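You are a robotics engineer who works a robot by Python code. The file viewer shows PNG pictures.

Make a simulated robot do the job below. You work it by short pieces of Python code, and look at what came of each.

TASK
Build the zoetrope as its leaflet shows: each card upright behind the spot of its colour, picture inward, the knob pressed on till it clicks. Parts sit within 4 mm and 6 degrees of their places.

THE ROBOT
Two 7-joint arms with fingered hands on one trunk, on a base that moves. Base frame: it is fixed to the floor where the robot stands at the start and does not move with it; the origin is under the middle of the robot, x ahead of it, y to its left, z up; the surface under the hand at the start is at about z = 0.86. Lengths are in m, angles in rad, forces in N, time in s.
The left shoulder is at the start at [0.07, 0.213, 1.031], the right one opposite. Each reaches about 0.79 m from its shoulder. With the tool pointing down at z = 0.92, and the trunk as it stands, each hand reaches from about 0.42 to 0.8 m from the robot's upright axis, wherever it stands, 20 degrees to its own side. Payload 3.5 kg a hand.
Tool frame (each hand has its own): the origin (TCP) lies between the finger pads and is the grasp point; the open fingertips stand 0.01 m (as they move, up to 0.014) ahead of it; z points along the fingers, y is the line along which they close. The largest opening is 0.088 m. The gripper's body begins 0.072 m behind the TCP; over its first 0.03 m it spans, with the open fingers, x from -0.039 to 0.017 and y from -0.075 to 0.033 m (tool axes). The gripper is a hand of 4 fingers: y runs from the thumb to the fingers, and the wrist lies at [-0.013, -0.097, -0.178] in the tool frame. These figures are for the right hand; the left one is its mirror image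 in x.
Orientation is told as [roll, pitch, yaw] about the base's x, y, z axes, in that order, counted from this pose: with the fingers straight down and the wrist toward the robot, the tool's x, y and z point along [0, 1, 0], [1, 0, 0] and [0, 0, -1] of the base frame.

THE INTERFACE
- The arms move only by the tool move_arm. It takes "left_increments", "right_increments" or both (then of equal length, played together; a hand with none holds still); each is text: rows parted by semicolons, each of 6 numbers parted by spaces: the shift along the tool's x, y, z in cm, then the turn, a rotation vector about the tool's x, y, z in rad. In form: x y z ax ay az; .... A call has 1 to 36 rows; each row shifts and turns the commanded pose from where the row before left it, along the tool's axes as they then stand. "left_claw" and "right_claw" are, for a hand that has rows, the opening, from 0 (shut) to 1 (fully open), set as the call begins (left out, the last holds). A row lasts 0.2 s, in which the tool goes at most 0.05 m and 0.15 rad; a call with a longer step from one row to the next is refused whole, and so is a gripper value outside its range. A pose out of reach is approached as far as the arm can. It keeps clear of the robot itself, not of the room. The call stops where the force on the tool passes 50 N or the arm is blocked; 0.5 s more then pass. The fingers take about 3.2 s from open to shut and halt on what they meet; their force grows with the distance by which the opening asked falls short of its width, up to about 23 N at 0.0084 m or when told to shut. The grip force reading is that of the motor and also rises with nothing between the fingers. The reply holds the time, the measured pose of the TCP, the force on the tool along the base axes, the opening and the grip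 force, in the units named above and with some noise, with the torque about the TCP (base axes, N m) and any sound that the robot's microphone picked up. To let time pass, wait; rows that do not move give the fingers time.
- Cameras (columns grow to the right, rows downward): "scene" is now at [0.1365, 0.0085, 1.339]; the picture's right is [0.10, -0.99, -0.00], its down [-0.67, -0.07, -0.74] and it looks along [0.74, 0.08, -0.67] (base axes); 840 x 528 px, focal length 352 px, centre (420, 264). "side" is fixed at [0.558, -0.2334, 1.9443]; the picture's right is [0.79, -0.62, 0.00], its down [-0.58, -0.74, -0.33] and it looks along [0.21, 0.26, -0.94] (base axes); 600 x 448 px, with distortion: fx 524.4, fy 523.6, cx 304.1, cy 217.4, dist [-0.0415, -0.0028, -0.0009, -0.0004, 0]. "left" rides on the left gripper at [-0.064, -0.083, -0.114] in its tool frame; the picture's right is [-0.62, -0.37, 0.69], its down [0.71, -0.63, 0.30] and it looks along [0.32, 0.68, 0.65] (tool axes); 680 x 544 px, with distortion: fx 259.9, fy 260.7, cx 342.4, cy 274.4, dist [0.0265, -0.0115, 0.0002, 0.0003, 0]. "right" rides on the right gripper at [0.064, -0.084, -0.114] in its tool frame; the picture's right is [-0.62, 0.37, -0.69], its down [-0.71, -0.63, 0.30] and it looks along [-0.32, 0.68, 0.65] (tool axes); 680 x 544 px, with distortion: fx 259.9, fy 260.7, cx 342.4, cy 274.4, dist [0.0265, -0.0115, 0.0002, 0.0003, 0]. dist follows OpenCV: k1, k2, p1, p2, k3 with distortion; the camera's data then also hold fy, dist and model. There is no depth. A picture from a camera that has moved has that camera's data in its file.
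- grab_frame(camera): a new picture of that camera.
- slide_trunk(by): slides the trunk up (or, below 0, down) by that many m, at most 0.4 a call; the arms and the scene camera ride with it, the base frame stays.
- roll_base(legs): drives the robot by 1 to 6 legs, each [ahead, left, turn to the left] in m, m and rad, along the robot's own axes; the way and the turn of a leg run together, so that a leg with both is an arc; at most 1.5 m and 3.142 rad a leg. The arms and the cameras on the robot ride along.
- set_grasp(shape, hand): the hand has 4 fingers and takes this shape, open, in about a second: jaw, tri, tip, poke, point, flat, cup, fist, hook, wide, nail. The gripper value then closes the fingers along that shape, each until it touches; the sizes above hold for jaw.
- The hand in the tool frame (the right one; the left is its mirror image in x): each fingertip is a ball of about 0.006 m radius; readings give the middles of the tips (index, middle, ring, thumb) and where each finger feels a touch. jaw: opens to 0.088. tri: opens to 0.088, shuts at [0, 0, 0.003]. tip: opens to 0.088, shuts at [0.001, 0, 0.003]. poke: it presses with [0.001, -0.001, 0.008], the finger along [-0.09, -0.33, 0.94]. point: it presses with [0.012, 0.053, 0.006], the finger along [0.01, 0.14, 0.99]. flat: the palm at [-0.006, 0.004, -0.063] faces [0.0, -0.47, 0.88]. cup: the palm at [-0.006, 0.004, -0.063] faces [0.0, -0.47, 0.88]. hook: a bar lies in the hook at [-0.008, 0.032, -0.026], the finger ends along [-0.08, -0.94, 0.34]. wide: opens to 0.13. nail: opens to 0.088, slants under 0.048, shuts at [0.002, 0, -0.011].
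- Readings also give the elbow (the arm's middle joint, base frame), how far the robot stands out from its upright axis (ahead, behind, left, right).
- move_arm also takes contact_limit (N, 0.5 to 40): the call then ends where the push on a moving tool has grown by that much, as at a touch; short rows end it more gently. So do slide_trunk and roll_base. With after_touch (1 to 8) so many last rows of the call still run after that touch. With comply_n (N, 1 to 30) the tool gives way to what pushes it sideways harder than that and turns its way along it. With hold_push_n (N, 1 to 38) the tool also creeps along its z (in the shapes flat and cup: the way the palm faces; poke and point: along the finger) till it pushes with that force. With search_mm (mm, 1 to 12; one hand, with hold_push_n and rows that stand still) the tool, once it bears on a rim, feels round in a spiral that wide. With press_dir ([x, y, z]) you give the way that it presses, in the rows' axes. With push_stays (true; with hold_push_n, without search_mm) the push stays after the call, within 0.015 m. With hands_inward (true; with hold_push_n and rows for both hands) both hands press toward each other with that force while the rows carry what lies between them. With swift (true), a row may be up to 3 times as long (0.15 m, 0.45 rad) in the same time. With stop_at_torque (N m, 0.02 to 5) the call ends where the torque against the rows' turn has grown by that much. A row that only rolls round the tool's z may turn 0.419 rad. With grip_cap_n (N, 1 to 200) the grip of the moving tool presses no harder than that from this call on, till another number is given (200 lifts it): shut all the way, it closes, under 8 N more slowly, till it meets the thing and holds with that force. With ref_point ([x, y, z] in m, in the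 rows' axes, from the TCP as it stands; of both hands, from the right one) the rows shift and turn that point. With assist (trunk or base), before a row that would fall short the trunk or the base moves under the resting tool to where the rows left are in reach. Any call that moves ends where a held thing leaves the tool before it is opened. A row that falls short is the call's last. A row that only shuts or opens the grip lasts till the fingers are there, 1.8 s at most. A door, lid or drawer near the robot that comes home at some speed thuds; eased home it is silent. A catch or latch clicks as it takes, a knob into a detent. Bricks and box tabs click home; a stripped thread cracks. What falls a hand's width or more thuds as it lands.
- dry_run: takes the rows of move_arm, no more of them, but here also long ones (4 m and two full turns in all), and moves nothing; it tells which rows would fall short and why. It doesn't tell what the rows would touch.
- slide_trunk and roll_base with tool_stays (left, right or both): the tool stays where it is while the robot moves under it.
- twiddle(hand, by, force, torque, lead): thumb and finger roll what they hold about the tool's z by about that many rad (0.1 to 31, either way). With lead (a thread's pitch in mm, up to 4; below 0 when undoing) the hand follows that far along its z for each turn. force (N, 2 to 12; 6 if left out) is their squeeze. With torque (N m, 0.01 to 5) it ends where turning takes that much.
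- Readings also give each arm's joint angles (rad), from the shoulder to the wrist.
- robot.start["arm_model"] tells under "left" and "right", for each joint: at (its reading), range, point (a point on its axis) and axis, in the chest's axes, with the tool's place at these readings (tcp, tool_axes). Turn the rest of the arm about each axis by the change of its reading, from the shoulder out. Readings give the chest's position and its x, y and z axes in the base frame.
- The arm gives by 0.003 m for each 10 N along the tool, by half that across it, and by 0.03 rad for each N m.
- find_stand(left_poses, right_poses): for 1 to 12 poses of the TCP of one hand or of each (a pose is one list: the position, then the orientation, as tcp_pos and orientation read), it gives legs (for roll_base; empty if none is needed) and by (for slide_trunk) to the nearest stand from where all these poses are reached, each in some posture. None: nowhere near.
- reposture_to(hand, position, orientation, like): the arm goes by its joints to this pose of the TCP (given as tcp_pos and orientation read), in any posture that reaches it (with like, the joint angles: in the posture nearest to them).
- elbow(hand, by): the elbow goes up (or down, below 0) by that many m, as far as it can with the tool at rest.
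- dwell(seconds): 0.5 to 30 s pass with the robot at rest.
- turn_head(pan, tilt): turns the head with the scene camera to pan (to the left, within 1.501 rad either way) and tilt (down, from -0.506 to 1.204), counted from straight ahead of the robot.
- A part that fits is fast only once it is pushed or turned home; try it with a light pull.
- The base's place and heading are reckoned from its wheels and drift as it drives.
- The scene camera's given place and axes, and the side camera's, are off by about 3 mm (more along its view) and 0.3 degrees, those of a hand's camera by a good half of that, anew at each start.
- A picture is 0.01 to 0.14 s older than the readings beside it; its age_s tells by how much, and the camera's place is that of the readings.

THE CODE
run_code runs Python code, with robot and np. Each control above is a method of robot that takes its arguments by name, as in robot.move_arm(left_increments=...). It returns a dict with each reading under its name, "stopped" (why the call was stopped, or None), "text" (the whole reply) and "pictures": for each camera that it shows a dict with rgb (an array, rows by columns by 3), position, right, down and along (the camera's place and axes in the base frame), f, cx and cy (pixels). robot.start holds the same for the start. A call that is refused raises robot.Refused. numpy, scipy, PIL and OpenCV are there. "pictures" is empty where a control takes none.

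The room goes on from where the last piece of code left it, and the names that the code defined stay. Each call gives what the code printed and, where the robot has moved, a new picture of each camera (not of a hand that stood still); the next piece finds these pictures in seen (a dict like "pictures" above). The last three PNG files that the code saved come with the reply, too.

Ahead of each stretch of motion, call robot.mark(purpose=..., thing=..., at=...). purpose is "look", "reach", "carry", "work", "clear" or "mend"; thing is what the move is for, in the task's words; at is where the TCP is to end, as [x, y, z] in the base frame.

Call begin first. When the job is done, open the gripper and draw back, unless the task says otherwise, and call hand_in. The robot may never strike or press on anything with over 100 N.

Request:
begin()

```text
The code runs in /workdir/runs/start0.
time_s: 0.0
left_tcp_pos: [0.5068, 0.2525, 1.1868]
left_orientation: [0.001, 0.001, -0.001]
left_force: [0.3, 0.5, -0.3]
left_torque: [-0.02, 0.01, -0.04]
left_finger_gap: 0.0876
left_grasp_force: 0.0
left_shape: jaw
left_fingertips: [[-0.0043, 0.0494, 0.0024], [0.0095, 0.0495, 0.0035], [0.023, 0.0504, 0.0003], [-0.0005, -0.0505, 0.0015]]
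left_joint angles: [2.965, 0.337, 0.492, 1.339, 0.965, -0.846, -0.696]
left_elbow: [0.1435, 0.3009, 1.3073]
right_tcp_pos: [0.5115, -0.1991, 1.0665]
right_orientation: [0.0, 0.001, 0.0]
right_force: [0.0, -0.2, -0.2]
right_torque: [0.02, 0.01, -0.01]
right_finger_gap: 0.0876
right_grasp_force: 0.0
right_shape: jaw
right_fingertips: [[0.0049, 0.0489, 0.0028], [-0.0088, 0.0499, 0.0029], [-0.0233, 0.05, 0.0001], [0.0, -0.0499, 0.0014]]
right_joint angles: [2.916, 0.403, 0.536, 1.792, 0.754, -0.48, -0.319]
right_elbow: [0.156, -0.3135, 1.2954]
trunk travel left (down, up): [-0.594, 0.246]
robot x, y, heading: [-0.0004, 0.0023, -0.002]
stands out: [0.576, 0.265, 0.37, 0.387]
chest position: [0.0022, 0.0013, 1.03]
chest axes: [[1.0, 0.0, -0.0025], [0.0, 1.0, -0.0001], [0.0025, 0.0001, 1.0]]
head pan, tilt: [0.101, 0.733]
at 0 s; pictures: scene, right, left, side
```

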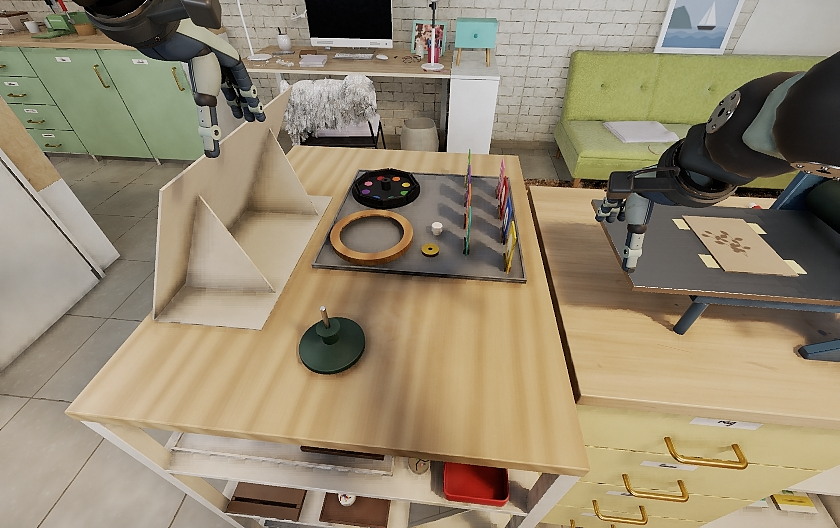

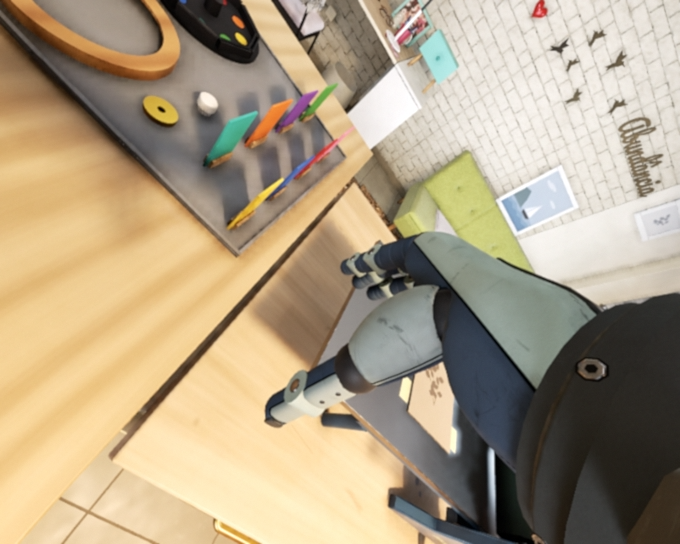

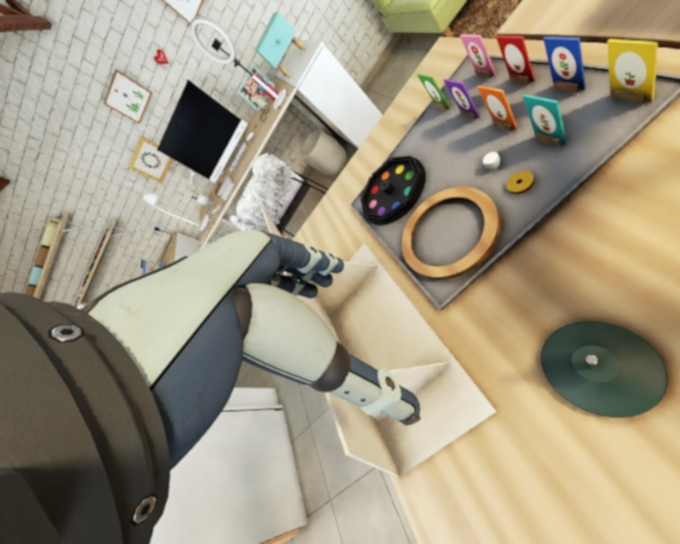

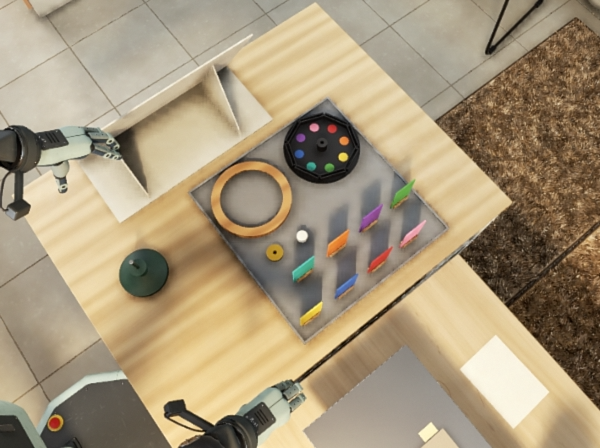

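```python
from PIL import Image
import cv2, json
S=robot.start
print(S.keys())
for k,p in S['pictures'].items():
    print(k,{a:(b if a!='rgb' else b.shape) for a,b in p.items()})
print(S['arm_model'])
def crop(p,box,s,name):
    im=Image.fromarray(p['rgb'] if isinstance(p,dict) else p).crop(box)
    im=im.resize((int(im.width*s),int(im.height*s)),Image.LANCZOS); im.save(name)
crop(S['pictures']['scene'],(130,70,560,400),3,'a.png')
crop(S['pictures']['side'],(60,20,470,360),3,'b.png')
crop(S['pictures']['left'],(330,20,680,320),3.5,'c.png')
```

```text
dict_keys(['stopped', 'text', 'time_s', 'left_tcp_pos', 'left_orientation', 'left_force', 'left_torque', 'left_finger_gap', 'left_grasp_force', 'left_shape', 'left_fingertips', 'left_joint angles', 'left_elbow', 'right_tcp_pos', 'right_orientation', 'right_force', 'right_torque', 'right_finger_gap', 'right_grasp_force', 'right_shape', 'right_fingertips', 'right_joint angles', 'right_elbow', 'trunk travel left (down, up)', 'robot x, y, heading', 'stands out', 'chest position', 'chest axes', 'head pan, tilt', 'pictures', 'arm_model'])
scene {'position': array([0.1365, 0.0085, 1.339 ]), 'right': array([ 1.016e-01, -9.948e-01, -2.000e-04]), 'down': array([-0.6673, -0.068 , -0.7417]), 'along': array([ 0.7378,  0.0755, -0.6708]), 'f': 352.5, 'cx': 420.0, 'cy': 264.0, 'age_s': 0.028, 'rgb': (528, 840, 3)}
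right {'position': array([ 0.4296, -0.1359,  1.1804]), 'right': array([ 0.3698, -0.6199,  0.692 ]), 'down': array([-0.6299, -0.7148, -0.3036]), 'along': array([ 0.6828, -0.3237, -0.6549]), 'f': 259.9, 'cx': 342.4, 'cy': 274.4, 'fy': 260.7, 'dist': array([ 0.0265, -0.0115,  0.0002,  0.0003,  0.    ]), 'model': 'radial', 'age_s': 0.036, 'rgb': (544, 680, 3)}
left {'position': array([0.4219, 0.1881, 1.3008]), 'right': array([-0.3684, -0.6206, -0.6922]), 'down': array([-0.6307,  0.7139, -0.3044]), 'along': array([ 0.683 ,  0.3244, -0.6544]), 'f': 259.9, 'cx': 342.4, 'cy': 274.4, 'fy': 260.7, 'dist': array([ 0.0265, -0.0115,  0.0002,  0.0003,  0.    ]), 'model': 'radial', 'age_s': 0.025, 'rgb': (544, 680, 3)}
side {'position': array([ 0.558 , -0.2334,  1.9443]), 'right': array([ 0.7885, -0.6151,  0.    ]), 'down': array([-0.5796, -0.743 , -0.3347]), 'along': array([ 0.2058,  0.2639, -0.9423]), 'f': 524.4, 'cx': 304.1, 'cy': 217.4, 'fy': 523.6, 'dist': array([-0.0415, -0.0028, -0.0009, -0.0004,  0.    ]), 'model': 'radial', 'age_s': 0.091, 'rgb': (448, 600, 3)}
{'left': {'at': [2.96584, 0.33737, 0.49218, 1.33832, 0.96517, -0.84614, -0.69586], 'range': [[-1.15192, 2.96706], [-0.40143, 2.56563], [-2.56563, 2.56563], [0.03491, 2.51327], [-1.46608, 1.46608], [-2.00713, 2.00713], [-3.00197, 3.00197]], 'point': [[0.0675, 0.1453, 0.0003], [0.0675, 0.2128, 0.0003], [0.0819, 0.2421, 0.0826], [0.1414, 0.2976, 0.2747], [0.3413, 0.2306, 0.3487], [0.4034, 0.2654, 0.3357], [0.4367, 0.2654, 0.2919]], 'axis': [[0.0, -1.0, -0.0001], [-0.985, 0.0, 0.1725], [-0.1627, -0.331, -0.9295], [0.4151, 0.8316, -0.3688], [-0.0478, 0.4248, 0.904], [0.5105, -0.7675, 0.3877], [-0.6049, -0.0002, 0.7963]], 'slides': [False, False, False, False, False, False, False], 'tcp': [0.501, 0.2528, 0.1582], 'tool_axes':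 [[-0.0002, 1.0, 0.0001], [1.0, 0.0002, 0.0039], [0.0039, 0.0001, -1.0]]}, 'right': {'at': [2.91732, 0.4023, 0.53582, 1.79298, 0.75381, -0.47927, -0.31905], 'range': [[-1.15192, 2.96706], [-0.40143, 2.56563], [-2.56563, 2.56563], [0.03491, 2.51327], [-1.46608, 1.46608], [-2.00713, 2.00713], [-3.00197, 3.00197]], 'point': [[0.0675, -0.1455, 0.0003], [0.0675, -0.213, 0.0003], [0.0854, -0.2476, 0.0798], [0.1527, -0.3149, 0.2653], [0.345, -0.2023, 0.2481], [0.409, -0.2128, 0.2162], [0.4423, -0.2128, 0.1724]], 'axis': [[0.0, -1.0, -0.0001], [0.9755, 0.0, -0.2201], [0.2025, -0.3916, 0.8976], [-0.4239, 0.7912, 0.4408], [-0.392, 0.2785, -0.8768], [-0.2497, -0.9495, -0.19], [0.6049, 0.0002, -0.7963]], 'slides': [False, False, False, False, False, False, False], 'tcp': [0.5066, -0.2001, 0.0387], 'tool_axes': [[0.0, 1.0, 0.0002], [1.0, 0.0, 0.0039], [0.0039, 0.0002, -1.0]]}}
at 0 s; pictures: a.png, b.png, c.png
```

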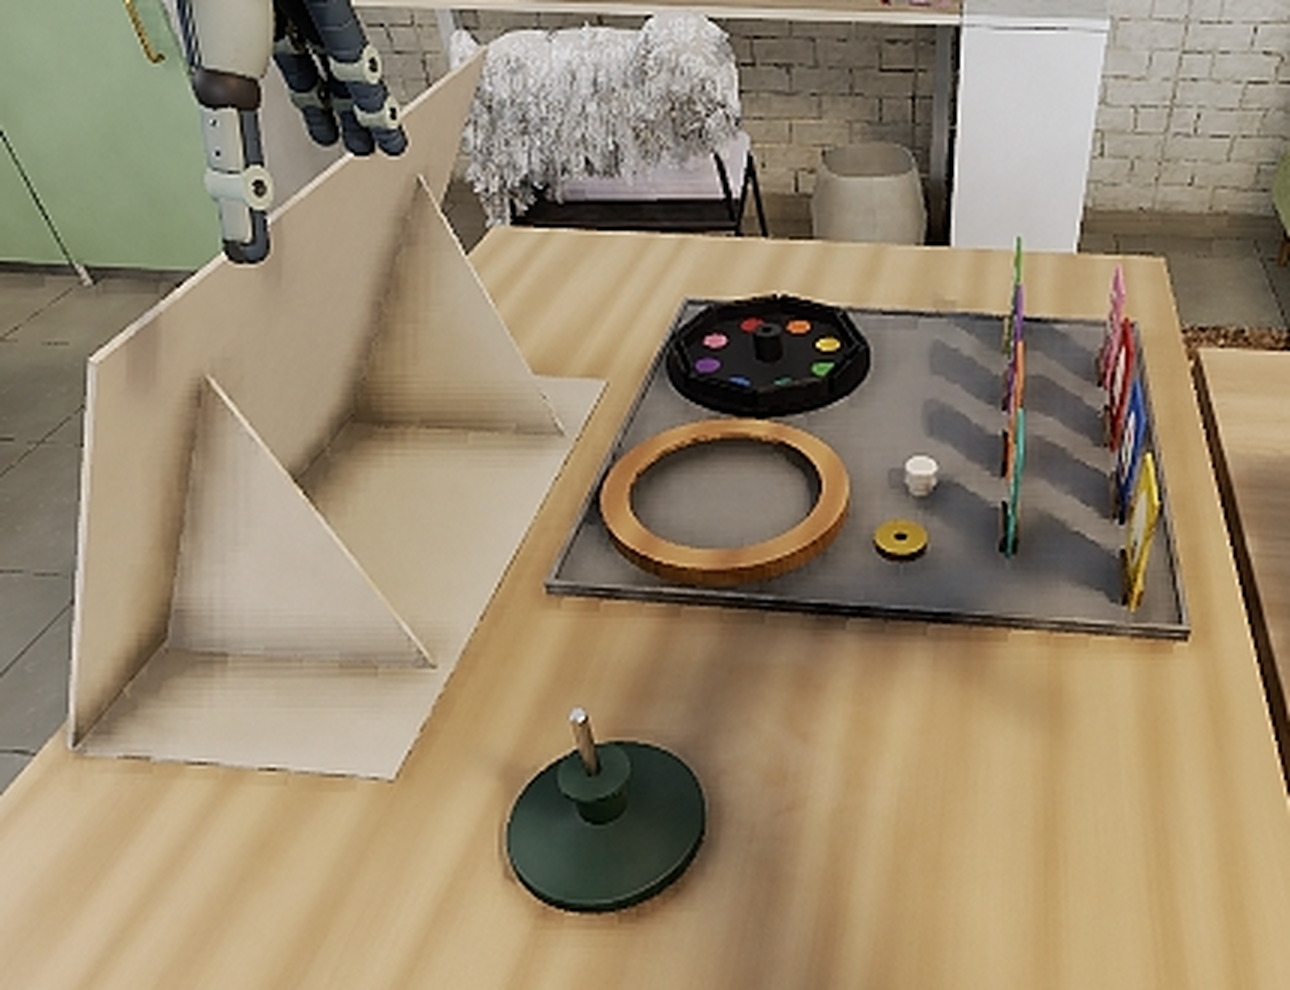

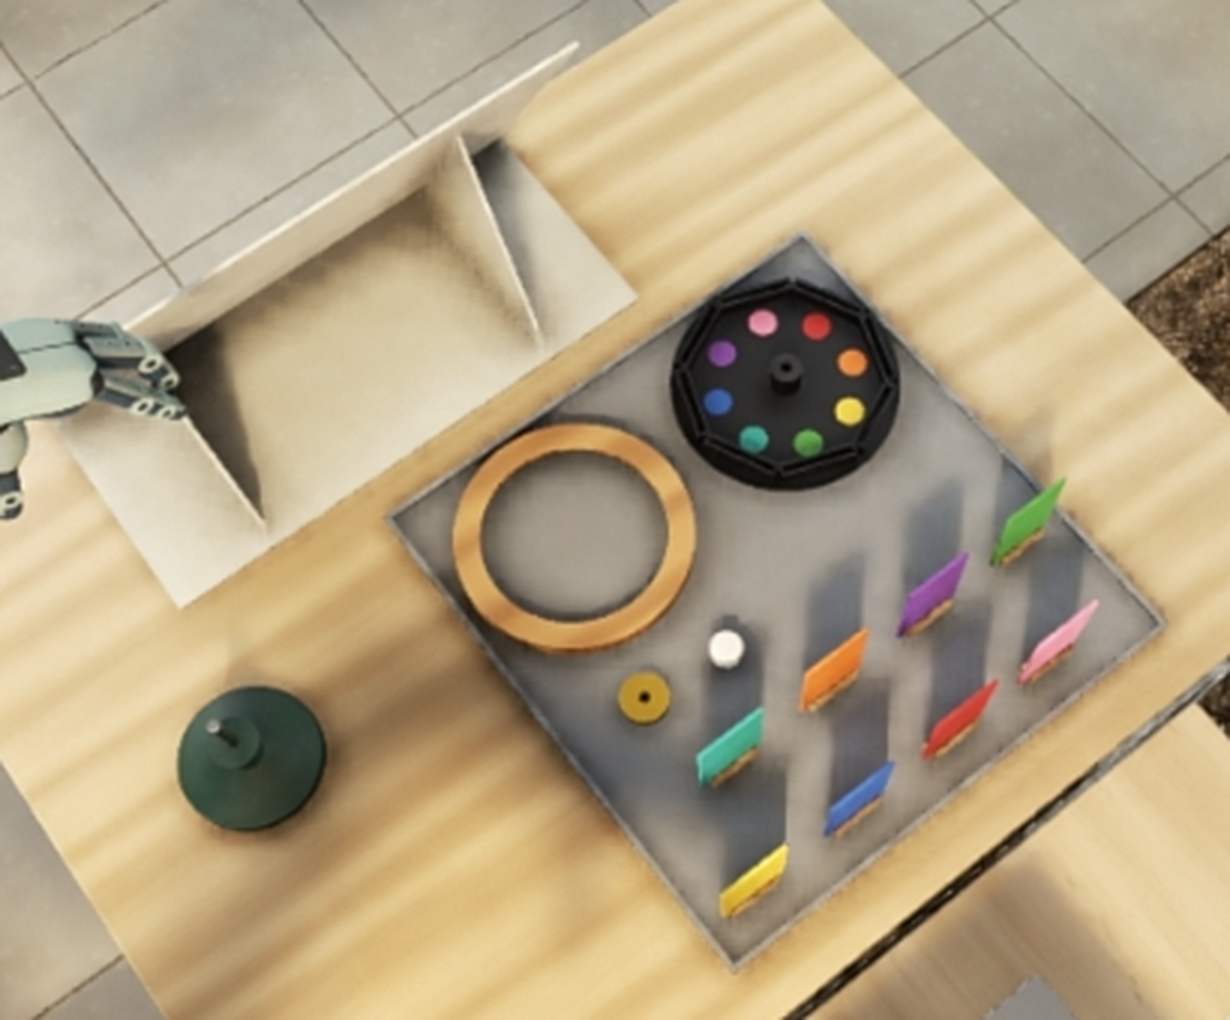

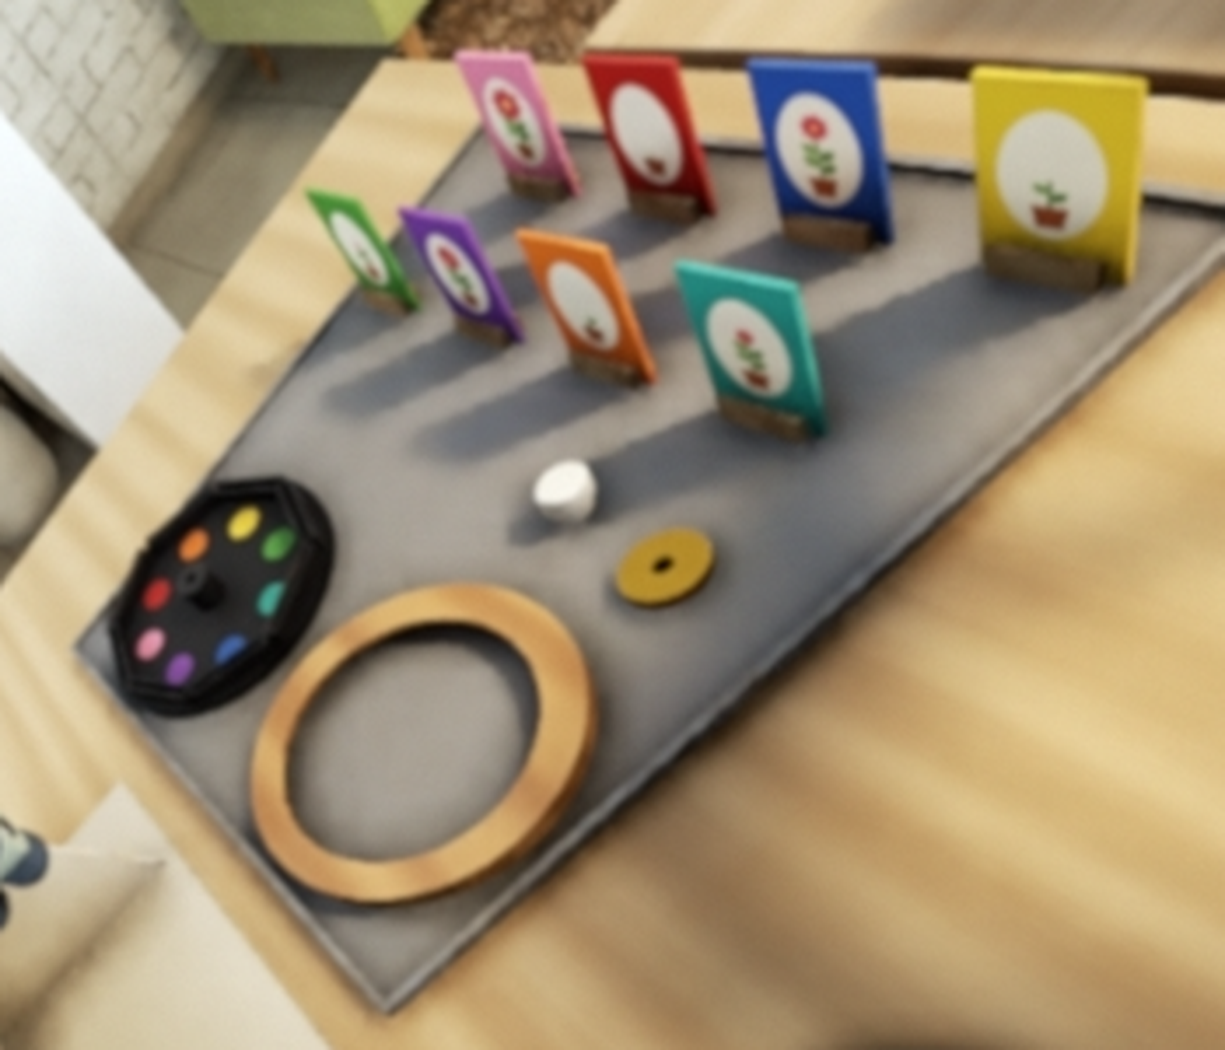

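```python
from scipy.spatial.transform import Rotation as Rot
from scipy.optimize import least_squares
np.set_printoptions(precision=4,suppress=True,linewidth=160)
def Kd(p):
    K=np.array([[p['f'],0,p['cx']],[0,p.get('fy',p['f']),p['cy']],[0,0,1.]])
    return K,np.array(p.get('dist',np.zeros(5)),float)
def Rc(p):
    M=np.array([p['right'],p['down'],p['along']],float).T
    u,s,vt=np.linalg.svd(M); return u@vt
def ray(p,uv):
    K,d=Kd(p)
    n=cv2.undistortPointsIter(np.array([[uv]],float),K,d,None,None,(3,50,1e-9))[0,0]
    v=Rc(p)@np.array([n[0],n[1],1]); return np.array(p['position'],float),v/np.linalg.norm(v)
def onz(p,uv,z):
    o,v=ray(p,uv); return o+v*(z-o[2])/v[2]
def proj(p,X):
    K,d=Kd(p); X=np.atleast_2d(np.array(X,float))
    c=(X-np.array(p['position']))@Rc(p)
    return cv2.projectPoints(c,np.zeros(3),np.zeros(3),K,d)[0][:,0]
def tri(*obs):
    A=np.zeros((3,3));b=np.zeros(3)
    for p,uv in obs:
        o,v=ray(p,uv);M=np.eye(3)-np.outer(v,v);A+=M;b+=M@o
    X=np.linalg.solve(A,b)
    return X,[np.round(proj(p,X)[0]-uv,1).tolist() for p,uv in obs]
P0=S['pictures'];sc,sd,lf,rt=P0['scene'],P0['side'],P0['left'],P0['right']
a=lambda x,y:(130+(x+.5)/3-.5,70+(y+.5)/3-.5)
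b=lambda x,y:(60+(x+.5)/3-.5,20+(y+.5)/3-.5)
c=lambda x,y:(330+(x+.5)/3.5-.5,20+(y+.5)/3.5-.5)
print('leaf top near',tri((sc,a(92,360)),(sd,b(125,328))))
print('leaf top far',tri((sc,a(485,47)),(sd,b(577,44))))
print('leaf foot near',tri((sc,a(395,778)),(sd,b(181,607))))
print('leaf foot far',tri((sc,a(605,380)),(sd,b(636,297))))
print('spindle top',tri((sc,a(578,715)),(sd,b(213,725)),(lf,(592,359.5))))
print('washer',tri((sc,a(900,537)),(sd,b(644,697)),(lf,c(663,565)),(rt,(161,110))))
print('knob top',tri((sc,a(921,466)),(sd,b(726,648)),(lf,c(560,484))))
print('hub top',tri((sc,a(768,329)),(sd,b(787,367)),(lf,c(194,580))))
print('tray corners',tri((sc,a(548,585)),(sd,b(388,517)),(lf,c(386,1010))),tri((sc,a(1188,630)),(sd,b(735,968))),tri((sc,a(686,299)),(sd,b(804,233)),(lf,c(75,650))))
print('table corner',tri((sc,a(1165,258)),(sd,(512,203))),onz(sc,(66,411),.86),onz(sc,(588,470),.86),onz(sc,(294,146),.86))
print('yellow top',tri((sc,a(1150,455)),(sd,b(786,846)),(lf,c(975,72))),tri((sc,a(1155,490)),(sd,b(722,895)),(lf,c(1146,80))))
print('leaf bottom near',onz(sc,a(72,748),.86))
```

```text
leaf top near (array([0.5476, 0.4078, 1.0712]), [[15.5, 3.7], [-8.9, -5.2]])
leaf top far (array([0.8861, 0.3491, 1.126 ]), [[0.4, 0.2], [-0.3, -0.3]])
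leaf foot near (array([0.4696, 0.3075, 0.8663]), [[0.0, 0.0], [-0.0, -0.0]])
leaf foot far (array([0.884 , 0.3089, 0.8686]), [[0.4, 0.2], [-0.3, -0.4]])
spindle top (array([0.4523, 0.1803, 0.9551]), [[0.5, -0.4], [0.5, -0.6], [2.0, 2.1]])
washer (array([0.6959, 0.0436, 0.8754]), [[1.0, -0.1], [0.6, -0.6], [1.2, 1.1], [-0.9, -1.8]])
knob top (array([0.7606, 0.0347, 0.8901]), [[0.6, -0.4], [-0.0, -1.1], [1.4, 0.6]])
hub top (array([0.9275, 0.176 , 0.9   ]), [[0.2, 0.1], [-0.2, -0.2], [-0.0, -0.0]])
tray corners (array([0.6291, 0.2717, 0.8711]), [[0.6, -0.5], [0.1, -0.5], [0.7, 1.0]]) (array([ 0.6298, -0.1429,  0.8687]), [[0.3, 0.1], [-0.1, -0.3]]) (array([1.0208, 0.2706, 0.8745]), [[0.5, 0.3], [-0.3, -0.3], [-0.2, -0.0]])
table corner (array([ 1.1809, -0.1869,  0.8622]), [[0.5, 0.2], [-0.3, -0.7]]) [0.3113 0.5199 0.86  ] [ 0.3084 -0.1816  0.86  ] [1.1853 0.5231 0.86  ]
yellow top (array([ 0.697 , -0.1102,  0.9552]), [[0.3, -0.6], [0.3, -0.6], [1.7, 0.8]]) (array([ 0.6454, -0.1084,  0.9618]), [[0.9, 1.5], [-0.5, -1.5], [0.0, -2.0]])
leaf bottom near [0.4758 0.5059 0.86  ]
at 0 s; pictures: none, as the robot has not moved
```

```python
for z in (0.15,0.25,0.35,0.45):
    print(z,[onz(sd,u,z)[:2] for u in [(122,372),(85,378),(50,402),(56,423),(135,395)]])
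crop(sd,(0,330,200,448),5,'a.png')
for pose in ([0.9275,0.176,0.9,0,0,0],[0.9275,0.176,0.9,0,-0.6,0],[0.452,0.18,0.97,0,0,0],[0.696,0.044,0.875,0,0,0],[0.76,0.035,0.885,0,0,0],[0.97,-0.11,0.95,0,0,0],[0.97,-0.11,0.95,0,-0.8,0],[0.67,-0.11,0.95,0,0,-1.57],[0.67,-0.11,0.95,0,0,1.57]):
    for h in ('left','right'):
        try:
            r=robot.find_stand(**{h+'_poses':[pose]}); print(h,pose,r['text'])
        except Exception as e: print(h,pose,e)
```

```text
0.15 [array([0.1392, 0.2106]), array([0.0306, 0.2692]), array([-0.101 ,  0.2737]), array([-0.1177,  0.2047]), array([0.1345, 0.1222])]
0.25 [array([0.1625, 0.1858]), array([0.06  , 0.2412]), array([-0.0643,  0.2454]), array([-0.0801,  0.1803]), array([0.1581, 0.1024])]
0.35 [array([0.1858, 0.1611]), array([0.0894, 0.2132]), array([-0.0276,  0.2172]), array([-0.0424,  0.1559]), array([0.1817, 0.0826])]
0.45 [array([0.2092, 0.1363]), array([0.1188, 0.1852]), array([0.0091, 0.1889]), array([-0.0047,  0.1315]), array([0.2053, 0.0627])]
left [0.9275, 0.176, 0.9, 0, 0, 0] legs: None
by: None
right [0.9275, 0.176, 0.9, 0, 0, 0] legs: [[0.675, 0.825, 0.0]]
by: 0.0
left [0.9275, 0.176, 0.9, 0, -0.6, 0] legs: [[0.0, 0.075, 0.0], [0.0, 0.0, -1.047]]
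by: 0.0
right [0.9275, 0.176, 0.9, 0, -0.6, 0] legs: [[0.525, 0.825, 0.0]]
by: 0.0
left [0.452, 0.18, 0.97, 0, 0, 0] legs: []
by: 0.0
right [0.452, 0.18, 0.97, 0, 0, 0] legs: [[0.0, 0.075, 0.0]]
by: 0.0
left [0.696, 0.044, 0.875, 0, 0, 0] legs: [[0.0, 0.0, -0.524]]
by: 0.0
right [0.696, 0.044, 0.875, 0, 0, 0] legs: [[0.0, 0.0, 0.524]]
by: 0.0
left [0.76, 0.035, 0.885, 0, 0, 0] legs: [[0.0, 0.0, -1.047]]
by: 0.0
right [0.76, 0.035, 0.885, 0, 0, 0] legs: [[0.0, 0.0, 1.047]]
by: 0.0
left [0.97, -0.11, 0.95, 0, 0, 0] legs: None
by: None
right [0.97, -0.11, 0.95, 0, 0, 0] legs: None
by: None
left [0.97, -0.11, 0.95, 0, -0.8, 0] legs: [[0.075, -0.375, 0.0], [0.0, 0.0, -0.524]]
by: 0.0
right [0.97, -0.11, 0.95, 0, -0.8, 0] legs: [[0.0, 0.0, 1.047]]
by: 0.0
left [0.67, -0.11, 0.95, 0, 0, -1.57] legs: [[0.0, 0.0, -1.047]]
by: 0.0
right [0.67, -0.11, 0.95, 0, 0, -1.57] legs: [[0.0, 0.0, 1.047]]
by: 0.0
left [0.67, -0.11, 0.95, 0, 0, 1.57] legs: [[0.075, -0.375, 0.0], [0.0, 0.0, -0.262]]
by: 0.0
right [0.67, -0.11, 0.95, 0, 0, 1.57] legs: [[0.0, -0.075, 0.0], [0.0, 0.0, 1.047]]
by: 0.1
at 0 s; pictures: scene, side, a.png
```

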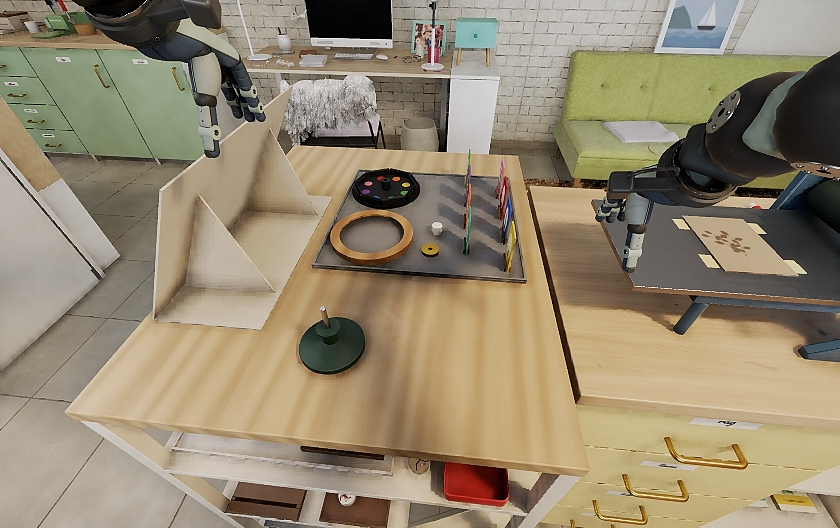

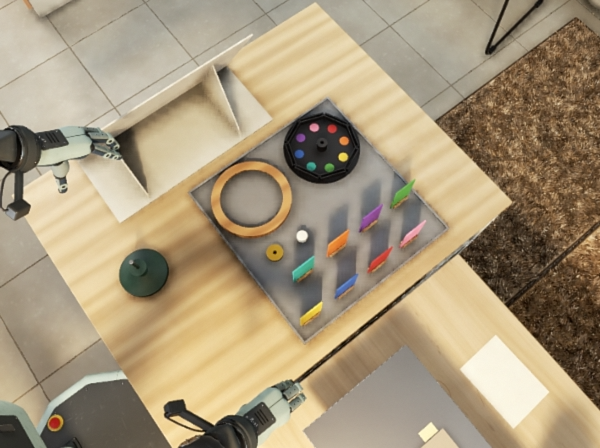

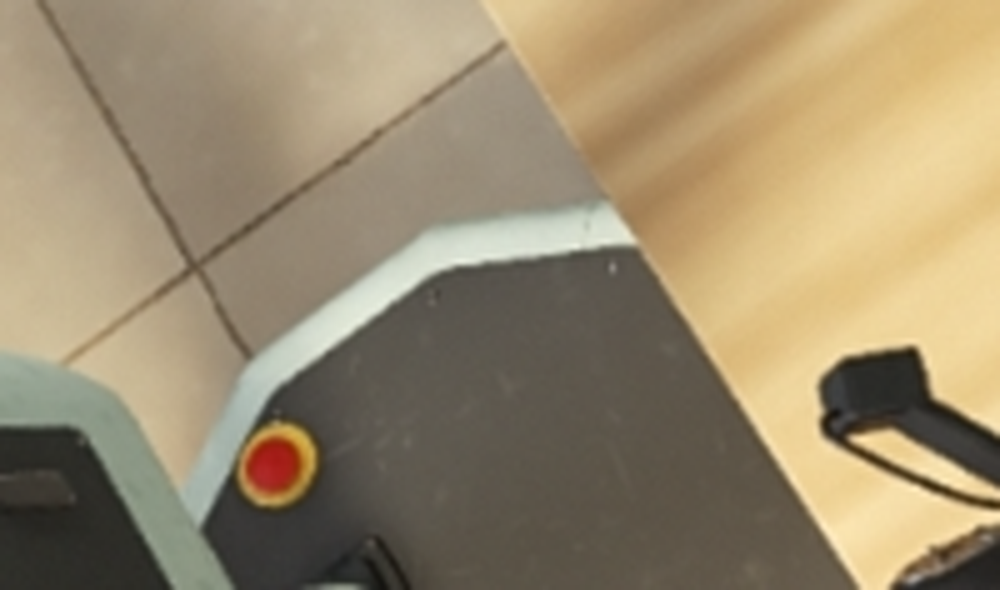

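```python
R0=np.array([[0,1,0],[1,0,0],[0,0,-1.]]).T
def Rof(rpy): return Rot.from_euler('xyz',rpy).as_matrix()@R0
def rpyof(R): return Rot.from_matrix(R@R0.T).as_euler('xyz')
def Rz(a): return Rot.from_rotvec([0,0,a]).as_matrix()
def Ry(a): return Rot.from_rotvec([0,a,0]).as_matrix()
def Rx(a): return Rot.from_rotvec([a,0,0]).as_matrix()
AM={h:{k:np.array(v,float) for k,v in S['arm_model'][h].items()} for h in ('left','right')}
for h in AM: AM[h]['axis']/=np.linalg.norm(AM[h]['axis'],axis=1)[:,None]
def rod(k,t):
    K=np.array([[0,-k[2],k[1]],[k[2],0,-k[0]],[-k[1],k[0],0]]);return np.eye(3)+np.sin(t)*K+(1-np.cos(t))*K@K
def fk(h,q):
    m=AM[h];R=np.eye(3);t=np.zeros(3);pts=[];axs=[]
    for i in range(7):
        pts.append(R@m['point'][i]+t);axs.append(R@m['axis'][i])
        Ri=rod(m['axis'][i],q[i]-m['at'][i]);ti=m['point'][i]-Ri@m['point'][i]
        t=R@ti+t;R=R@Ri
    return R@m['tcp']+t,R@m['tool_axes'].T,np.array(pts),np.array(axs)
def logR(R):
    c=np.clip((np.trace(R)-1)/2,-1,1);t=np.arccos(c)
    v=np.array([R[2,1]-R[1,2],R[0,2]-R[2,0],R[1,0]-R[0,1]])
    return v*0.5 if t<1e-6 else (v*t/(2*np.sin(t)) if t<3.1 else Rot.from_matrix(R).as_rotvec())
def ik(h,p,R,q0,mg=0.05,it=80):
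    lo=AM[h]['range'][:,0]+mg;hi=AM[h]['range'][:,1]-mg;q=np.clip(np.array(q0,float),lo,hi)
    for k in range(it):
        P,Rr,pts,axs=fk(h,q);e=np.r_[p-P,0.25*logR(R@Rr.T)]
        if np.linalg.norm(e)<3e-4: break
        J=np.vstack([np.cross(axs,P-pts).T,0.25*axs.T])
        for _ in range(3):
            dq=J.T@np.linalg.solve(J@J.T+2e-4*np.eye(6),e)
            bad=((q<=lo)&(dq<0))|((q>=hi)&(dq>0))
            if not bad.any():break
            J[:,bad]=0
        n=np.abs(dq).max()
        q=np.clip(q+dq*min(1,0.4/max(n,1e-9)),lo,hi)
    return q,np.linalg.norm(e)
def tochest(st,p,R):  # st=(x,y,heading,chest z)
    Q=Rz(st[2]);return Q.T@(np.array(p)-[st[0],st[1],st[3]]),Q.T@R
def camof(h,p,R):
    s=-1 if h=='left' else 1
    c0=P0[h];Rt=Rof(S[h+'_orientation']);pt=np.array(S[h+'_tcp_pos'])
    d={k:c0[k] for k in ('f','fy','cx','cy','dist')}
    d['position']=p+R@Rt.T@(c0['position']-pt)
    for k in ('right','down','along'): d[k]=R@Rt.T@c0[k]
    return d
LC=np.array([[0.47,0.35,1.126],[0.886,0.35,1.126],[0.886,0.503,0.866],[0.47,0.503,0.866]])
handpoly=np.array([(0,290),(100,290),(230,225),(280,230),(350,255),(345,345),(425,395),(420,430),(245,370),(170,470),(170,544),(0,544)],np.float32)
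G=np.array([LC[0]*(1-u)*(1-v)+LC[1]*u*(1-v)+LC[2]*u*v+LC[3]*(1-u)*v for u in np.linspace(0,1,5) for v in np.linspace(0,1,4)])
nL=np.array([0,0.862,0.507]);ev=(LC[3]-LC[0])/np.linalg.norm(LC[3]-LC[0])
st0=(0.002,0.001,0,1.03)
def score(q):
    P,R,pts,_=fk('left',q);P=P+[0.002,0.001,1.03];cam=camof('left',P,R)
    if ((G-cam['position'])@cam['along']).min()<0.05: return -1e3
    c_=(G-cam['position'])@Rc(cam)
    if (np.hypot(c_[:,0],c_[:,1])/c_[:,2]).max()>1.8: return -900
    uv=proj(cam,G);pen=0
    pen+=np.maximum(0,15-uv).sum()+np.maximum(0,uv-[665,529]).sum()
    pen+=sum(max(0,cv2.pointPolygonTest(handpoly,(float(x),float(y)),True)+8) for x,y in uv)
    du=(proj(cam,G+[1e-3,0,0])-uv);dv=proj(cam,G+1e-3*ev)-uv
    sv=np.linalg.svd(np.stack([du,dv],2),compute_uv=False)[:,1]
    pen+=1000*max(0,0.12-(P-LC[0])@nL)
    return 100*(sv.min()+sv.mean())-pen*0.3-3*np.linalg.norm(logR(R@R0.T))
rng=np.random.default_rng(0);q0=np.array(S['left_joint angles']);res=[]
lo=AM['left']['range'][:,0]+.12;hi=AM['left']['range'][:,1]-.12;lo[3]=0.4
for yaw in (-0.4,-0.8,-1.2):
    q,e=ik('left',*tochest(st0,[0.46,0.55,1.1],Rof([0,-0.3,yaw])),q0);q=np.clip(q,lo,hi);s=score(q)
    for k in range(2500):
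        qq=np.clip(q+rng.normal(0,0.12 if k<1000 else 0.03,7),lo,hi);ss=score(qq)
        if ss>s:q,s=qq,ss
    P,R,pts,_=fk('left',q);P=P+[0.002,0.001,1.03];cam=camof('left',P,R)
    print(round(s,1),q,P,rpyof(R),cam['position'],proj(cam,LC).round().tolist());res.append((q,P,R))
print(onz(sc,(105,275),0),onz(sc,(0,380),0),onz(sc,(380,150),0))
```

```text
75.2 [ 2.478   0.8892  0.6198  0.5267  0.8546 -1.2448 -1.7655] [0.5421 0.5163 1.1114] [-0.1129 -0.412  -0.4286] [0.4062 0.5222 1.1878] [[643.0, 17.0], [326.0, 195.0], [372.0, 334.0], [662.0, 529.0]]
75.8 [ 2.6226  1.054   0.4653  0.724   0.4721 -1.2078 -1.4083] [0.5292 0.541  1.103 ] [-0.2163 -0.4932 -0.3415] [0.39   0.5497 1.173 ] [[654.0, 17.0], [348.0, 191.0], [377.0, 332.0], [651.0, 531.0]]
72.4 [ 2.4425  0.7666 -0.0055  0.4     0.3197 -1.6553 -0.955 ] [0.4808 0.5473 1.088 ] [-0.3365  0.1047 -0.1448] [0.4072 0.5347 1.225 ] [[665.0, 19.0], [290.0, 16.0], [306.0, 210.0], [453.0, 360.0]]
[1.3451 1.866  0.    ] [0.7179 1.8216 0.    ] [3.0641 0.6622 0.    ]
at 0 s; pictures: none, as the robot has not moved
```

```python
robot.mark(purpose='look',thing='floor on the way to the leaflet',at=list(S['left_tcp_pos']))
r=robot.turn_head(pan=1.25,tilt=0.9)
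print(r['text'])
```

```text
time_s: 1.8
left_tcp_pos: [0.5071, 0.2526, 1.1871]
left_orientation: [0.001, 0.001, -0.001]
left_force: [-0.5, -0.4, -0.3]
left_torque: [0.0, -0.03, 0.02]
left_finger_gap: 0.0876
left_grasp_force: 0.1
left_shape: jaw
left_fingertips: [[-0.0043, 0.0494, 0.0024], [0.0095, 0.0495, 0.0035], [0.023, 0.0504, 0.0003], [-0.0005, -0.0505, 0.0015]]
left_joint angles: [2.964, 0.335, 0.49, 1.333, 0.965, -0.85, -0.698]
left_elbow: [0.1426, 0.2986, 1.3026]
right_tcp_pos: [0.5117, -0.1991, 1.0669]
right_orientation: [0.0, 0.001, 0.0]
right_force: [0.6, -0.1, -0.7]
right_torque: [-0.01, -0.04, 0.0]
right_finger_gap: 0.0876
right_grasp_force: 0.0
right_shape: jaw
right_fingertips: [[0.0049, 0.0489, 0.0028], [-0.0088, 0.0499, 0.0029], [-0.0233, 0.05, 0.0001], [0.0, -0.0499, 0.0014]]
right_joint angles: [2.916, 0.401, 0.536, 1.791, 0.754, -0.482, -0.319]
right_elbow: [0.156, -0.3135, 1.2954]
trunk travel left (down, up): [-0.594, 0.246]
robot x, y, heading: [-0.0004, 0.0023, -0.002]
stands out: [0.576, 0.265, 0.369, 0.387]
chest position: [0.0022, 0.0013, 1.03]
chest axes: [[1.0, 0.0, -0.0024], [0.0, 1.0, -0.0001], [0.0024, 0.0001, 1.0]]
head pan, tilt: [1.25, 0.901]
at 2 s; pictures: scene, side
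```

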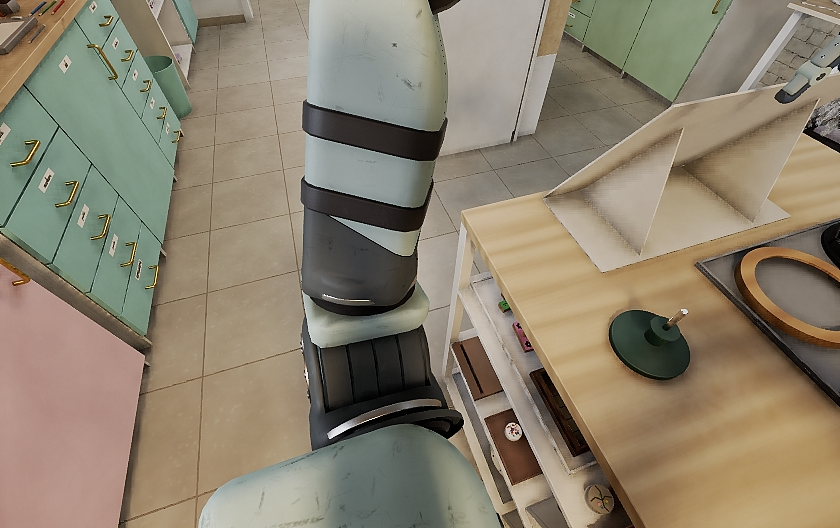

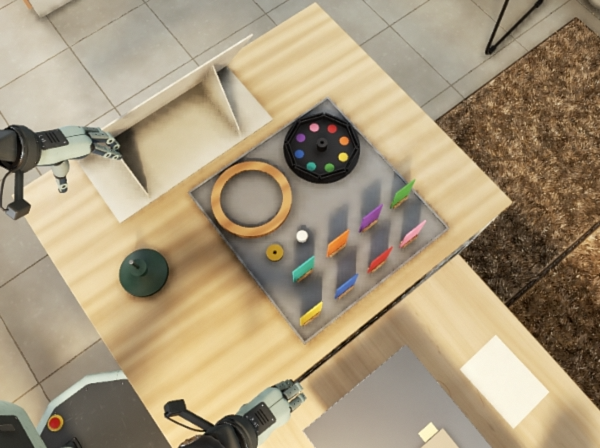

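```python
sc2=seen['scene']
print([onz(sc2,u,0)[:2] for u in [(150,365),(163,253),(175,182),(120,525),(440,157),(535,132),(450,440)]])
print('cab top',[onz(sc2,u,0.88)[:2] for u in [(0,110),(80,5)]])
print('leg',onz(sc2,(461,211),.86))
def arc(st,leg,n=20):
    out=[];x,y,t=st[:3]
    for k in range(n):
        tm=t+leg[2]/n/2;x+=(leg[0]*np.cos(tm)-leg[1]*np.sin(tm))/n;y+=(leg[0]*np.sin(tm)+leg[1]*np.cos(tm))/n;t+=leg[2]/n;out.append((x,y,t))
    return np.array(out)
def legto(st,g):
    d=g[2]-st[2];s=np.sinc(d/2/np.pi);v=Rz(-(st[2]+d/2))[:2,:2]@(np.array(g[:2])-st[:2])/s
    return [float(v[0]),float(v[1]),float(d)]
pl=np.array(S['left_tcp_pos']);pr=np.array(S['right_tcp_pos'])
for g in [(0.05,0.8,-0.8),(0.1,0.85,-0.9),(0.12,0.9,-1.0),(0.18,0.95,-1.1),(0.25,1.03,-1.25),(0.35,1.08,-1.4)]:
    Q=Rz(g[2]);p=Q@pl+[g[0],g[1],0];cam=camof('left',p,Q@R0);uv=proj(cam,G)
    du=(proj(cam,G+[1e-3,0,0])-uv);dv=proj(cam,G+1e-3*ev)-uv
    sv=np.linalg.svd(np.stack([du,dv],2),compute_uv=False)[:,1]
    print(g,'L',p,'R',Q@pr+[g[0],g[1],0],proj(cam,LC).round().tolist(),sv.min().round(2),sv.mean().round(2))
```

```text
[array([-0.7566,  0.9253]), array([-0.7736,  1.5359]), array([-0.7687,  2.1112]), array([-0.7746,  0.4001]), array([0.7973, 1.8449]), array([1.5097, 1.9064]), array([0.2597, 0.3033])]
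cab top [array([-0.6456,  1.199 ]), array([-0.6582,  2.041 ])]
leg [0.3077 0.5194 0.86  ]
(0.05, 0.8, -0.8) L [0.5842 0.6124 1.1868] R [0.2635 0.2944 1.0665] [[592.0, -29.0], [278.0, 175.0], [358.0, 293.0], [621.0, 286.0]] 0.23 0.59
(0.1, 0.85, -0.9) L [0.6128 0.61   1.1868] R [0.262  0.3256 1.0665] [[594.0, -40.0], [275.0, 189.0], [362.0, 306.0], [642.0, 276.0]] 0.25 0.62
(0.12, 0.9, -1.0) L [0.6063 0.61   1.1868] R [0.2288 0.362  1.0665] [[537.0, -12.0], [263.0, 209.0], [356.0, 319.0], [617.0, 268.0]] 0.26 0.59
(0.18, 0.95, -1.1) L [0.6349 0.6129 1.1868] R [0.2346 0.4038 1.0665] [[533.0, -24.0], [262.0, 218.0], [363.0, 328.0], [630.0, 250.0]] 0.29 0.61
(0.25, 1.03, -1.25) L [0.6494 0.6287 1.1868] R [0.2223 0.4818 1.0665] [[483.0, -9.0], [254.0, 235.0], [363.0, 338.0], [606.0, 224.0]] 0.32 0.6
(0.35, 1.08, -1.4) L [0.685  0.6235 1.1868] R [0.2407 0.5421 1.0665] [[465.0, -7.0], [252.0, 252.0], [374.0, 352.0], [606.0, 203.0]] 0.36 0.61
at 2 s; pictures: none, as the robot has not moved
```

```python
g=(0.22,1.04,-1.2)
leg=legto(np.array(r['robot x, y, heading']),g);path=arc(r['robot x, y, heading'],leg)
print(leg,path[:,0].min(),np.hypot(path[:,0]-0.31,np.maximum(0,path[:,1]-0.52)).min())
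robot.mark(purpose='look',thing='leaflet',at=(Rz(g[2])@pl+[g[0],g[1],0]).tolist())
r=robot.roll_base(legs=[leg]);print(r['stopped'],r['robot x, y, heading'])
r=robot.turn_head(pan=0.25,tilt=0.6)
print(r['text'])
pL=robot.grab_frame(camera='left')['pictures']['left'];pS=robot.grab_frame(camera='scene')['pictures']['scene']
crop(pL,(220,0,660,380),3,'a.png')
```

```text
[-0.43027930775057116, 1.0416779356811547, -1.198] -0.07054128054881752 0.3302391881663246
None [0.2168, 1.0374, -1.232]
time_s: 9.2
left_tcp_pos: [0.6243, 0.6463, 1.1857]
left_orientation: [0.0, 0.001, -1.23]
left_force: [0.4, 0.1, -0.3]
left_torque: [0.01, -0.03, 0.01]
left_finger_gap: 0.0876
left_grasp_force: 0.0
left_shape: jaw
left_fingertips: [[-0.0043, 0.0494, 0.0024], [0.0095, 0.0495, 0.0035], [0.023, 0.0504, 0.0003], [-0.0005, -0.0505, 0.0015]]
left_joint angles: [2.965, 0.337, 0.492, 1.339, 0.965, -0.846, -0.696]
left_elbow: [0.5443, 1.0037, 1.3028]
right_tcp_pos: [0.1976, 0.4894, 1.0666]
right_orientation: [0.002, 0.001, -1.23]
right_force: [0.0, 0.0, 0.6]
right_torque: [-0.03, -0.02, 0.01]
right_finger_gap: 0.0876
right_grasp_force: 0.0
right_shape: jaw
right_fingertips: [[0.0049, 0.0489, 0.0028], [-0.0088, 0.0499, 0.0029], [-0.0233, 0.05, 0.0001], [0.0, -0.0499, 0.0014]]
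right_joint angles: [2.916, 0.403, 0.536, 1.792, 0.754, -0.48, -0.319]
right_elbow: [-0.0303, 0.7871, 1.2946]
trunk travel left (down, up): [-0.594, 0.246]
robot x, y, heading: [0.2165, 1.0372, -1.232]
stands out: [0.576, 0.265, 0.37, 0.387]
chest position: [0.2168, 1.0372, 1.0314]
chest axes: [[0.3345, -0.9424, -0.0025], [0.9424, 0.3345, -0.0001], [0.0009, -0.0023, 1.0]]
head pan, tilt: [0.248, 0.6]
at 9 s; pictures: scene, right, left, side, a.png
```

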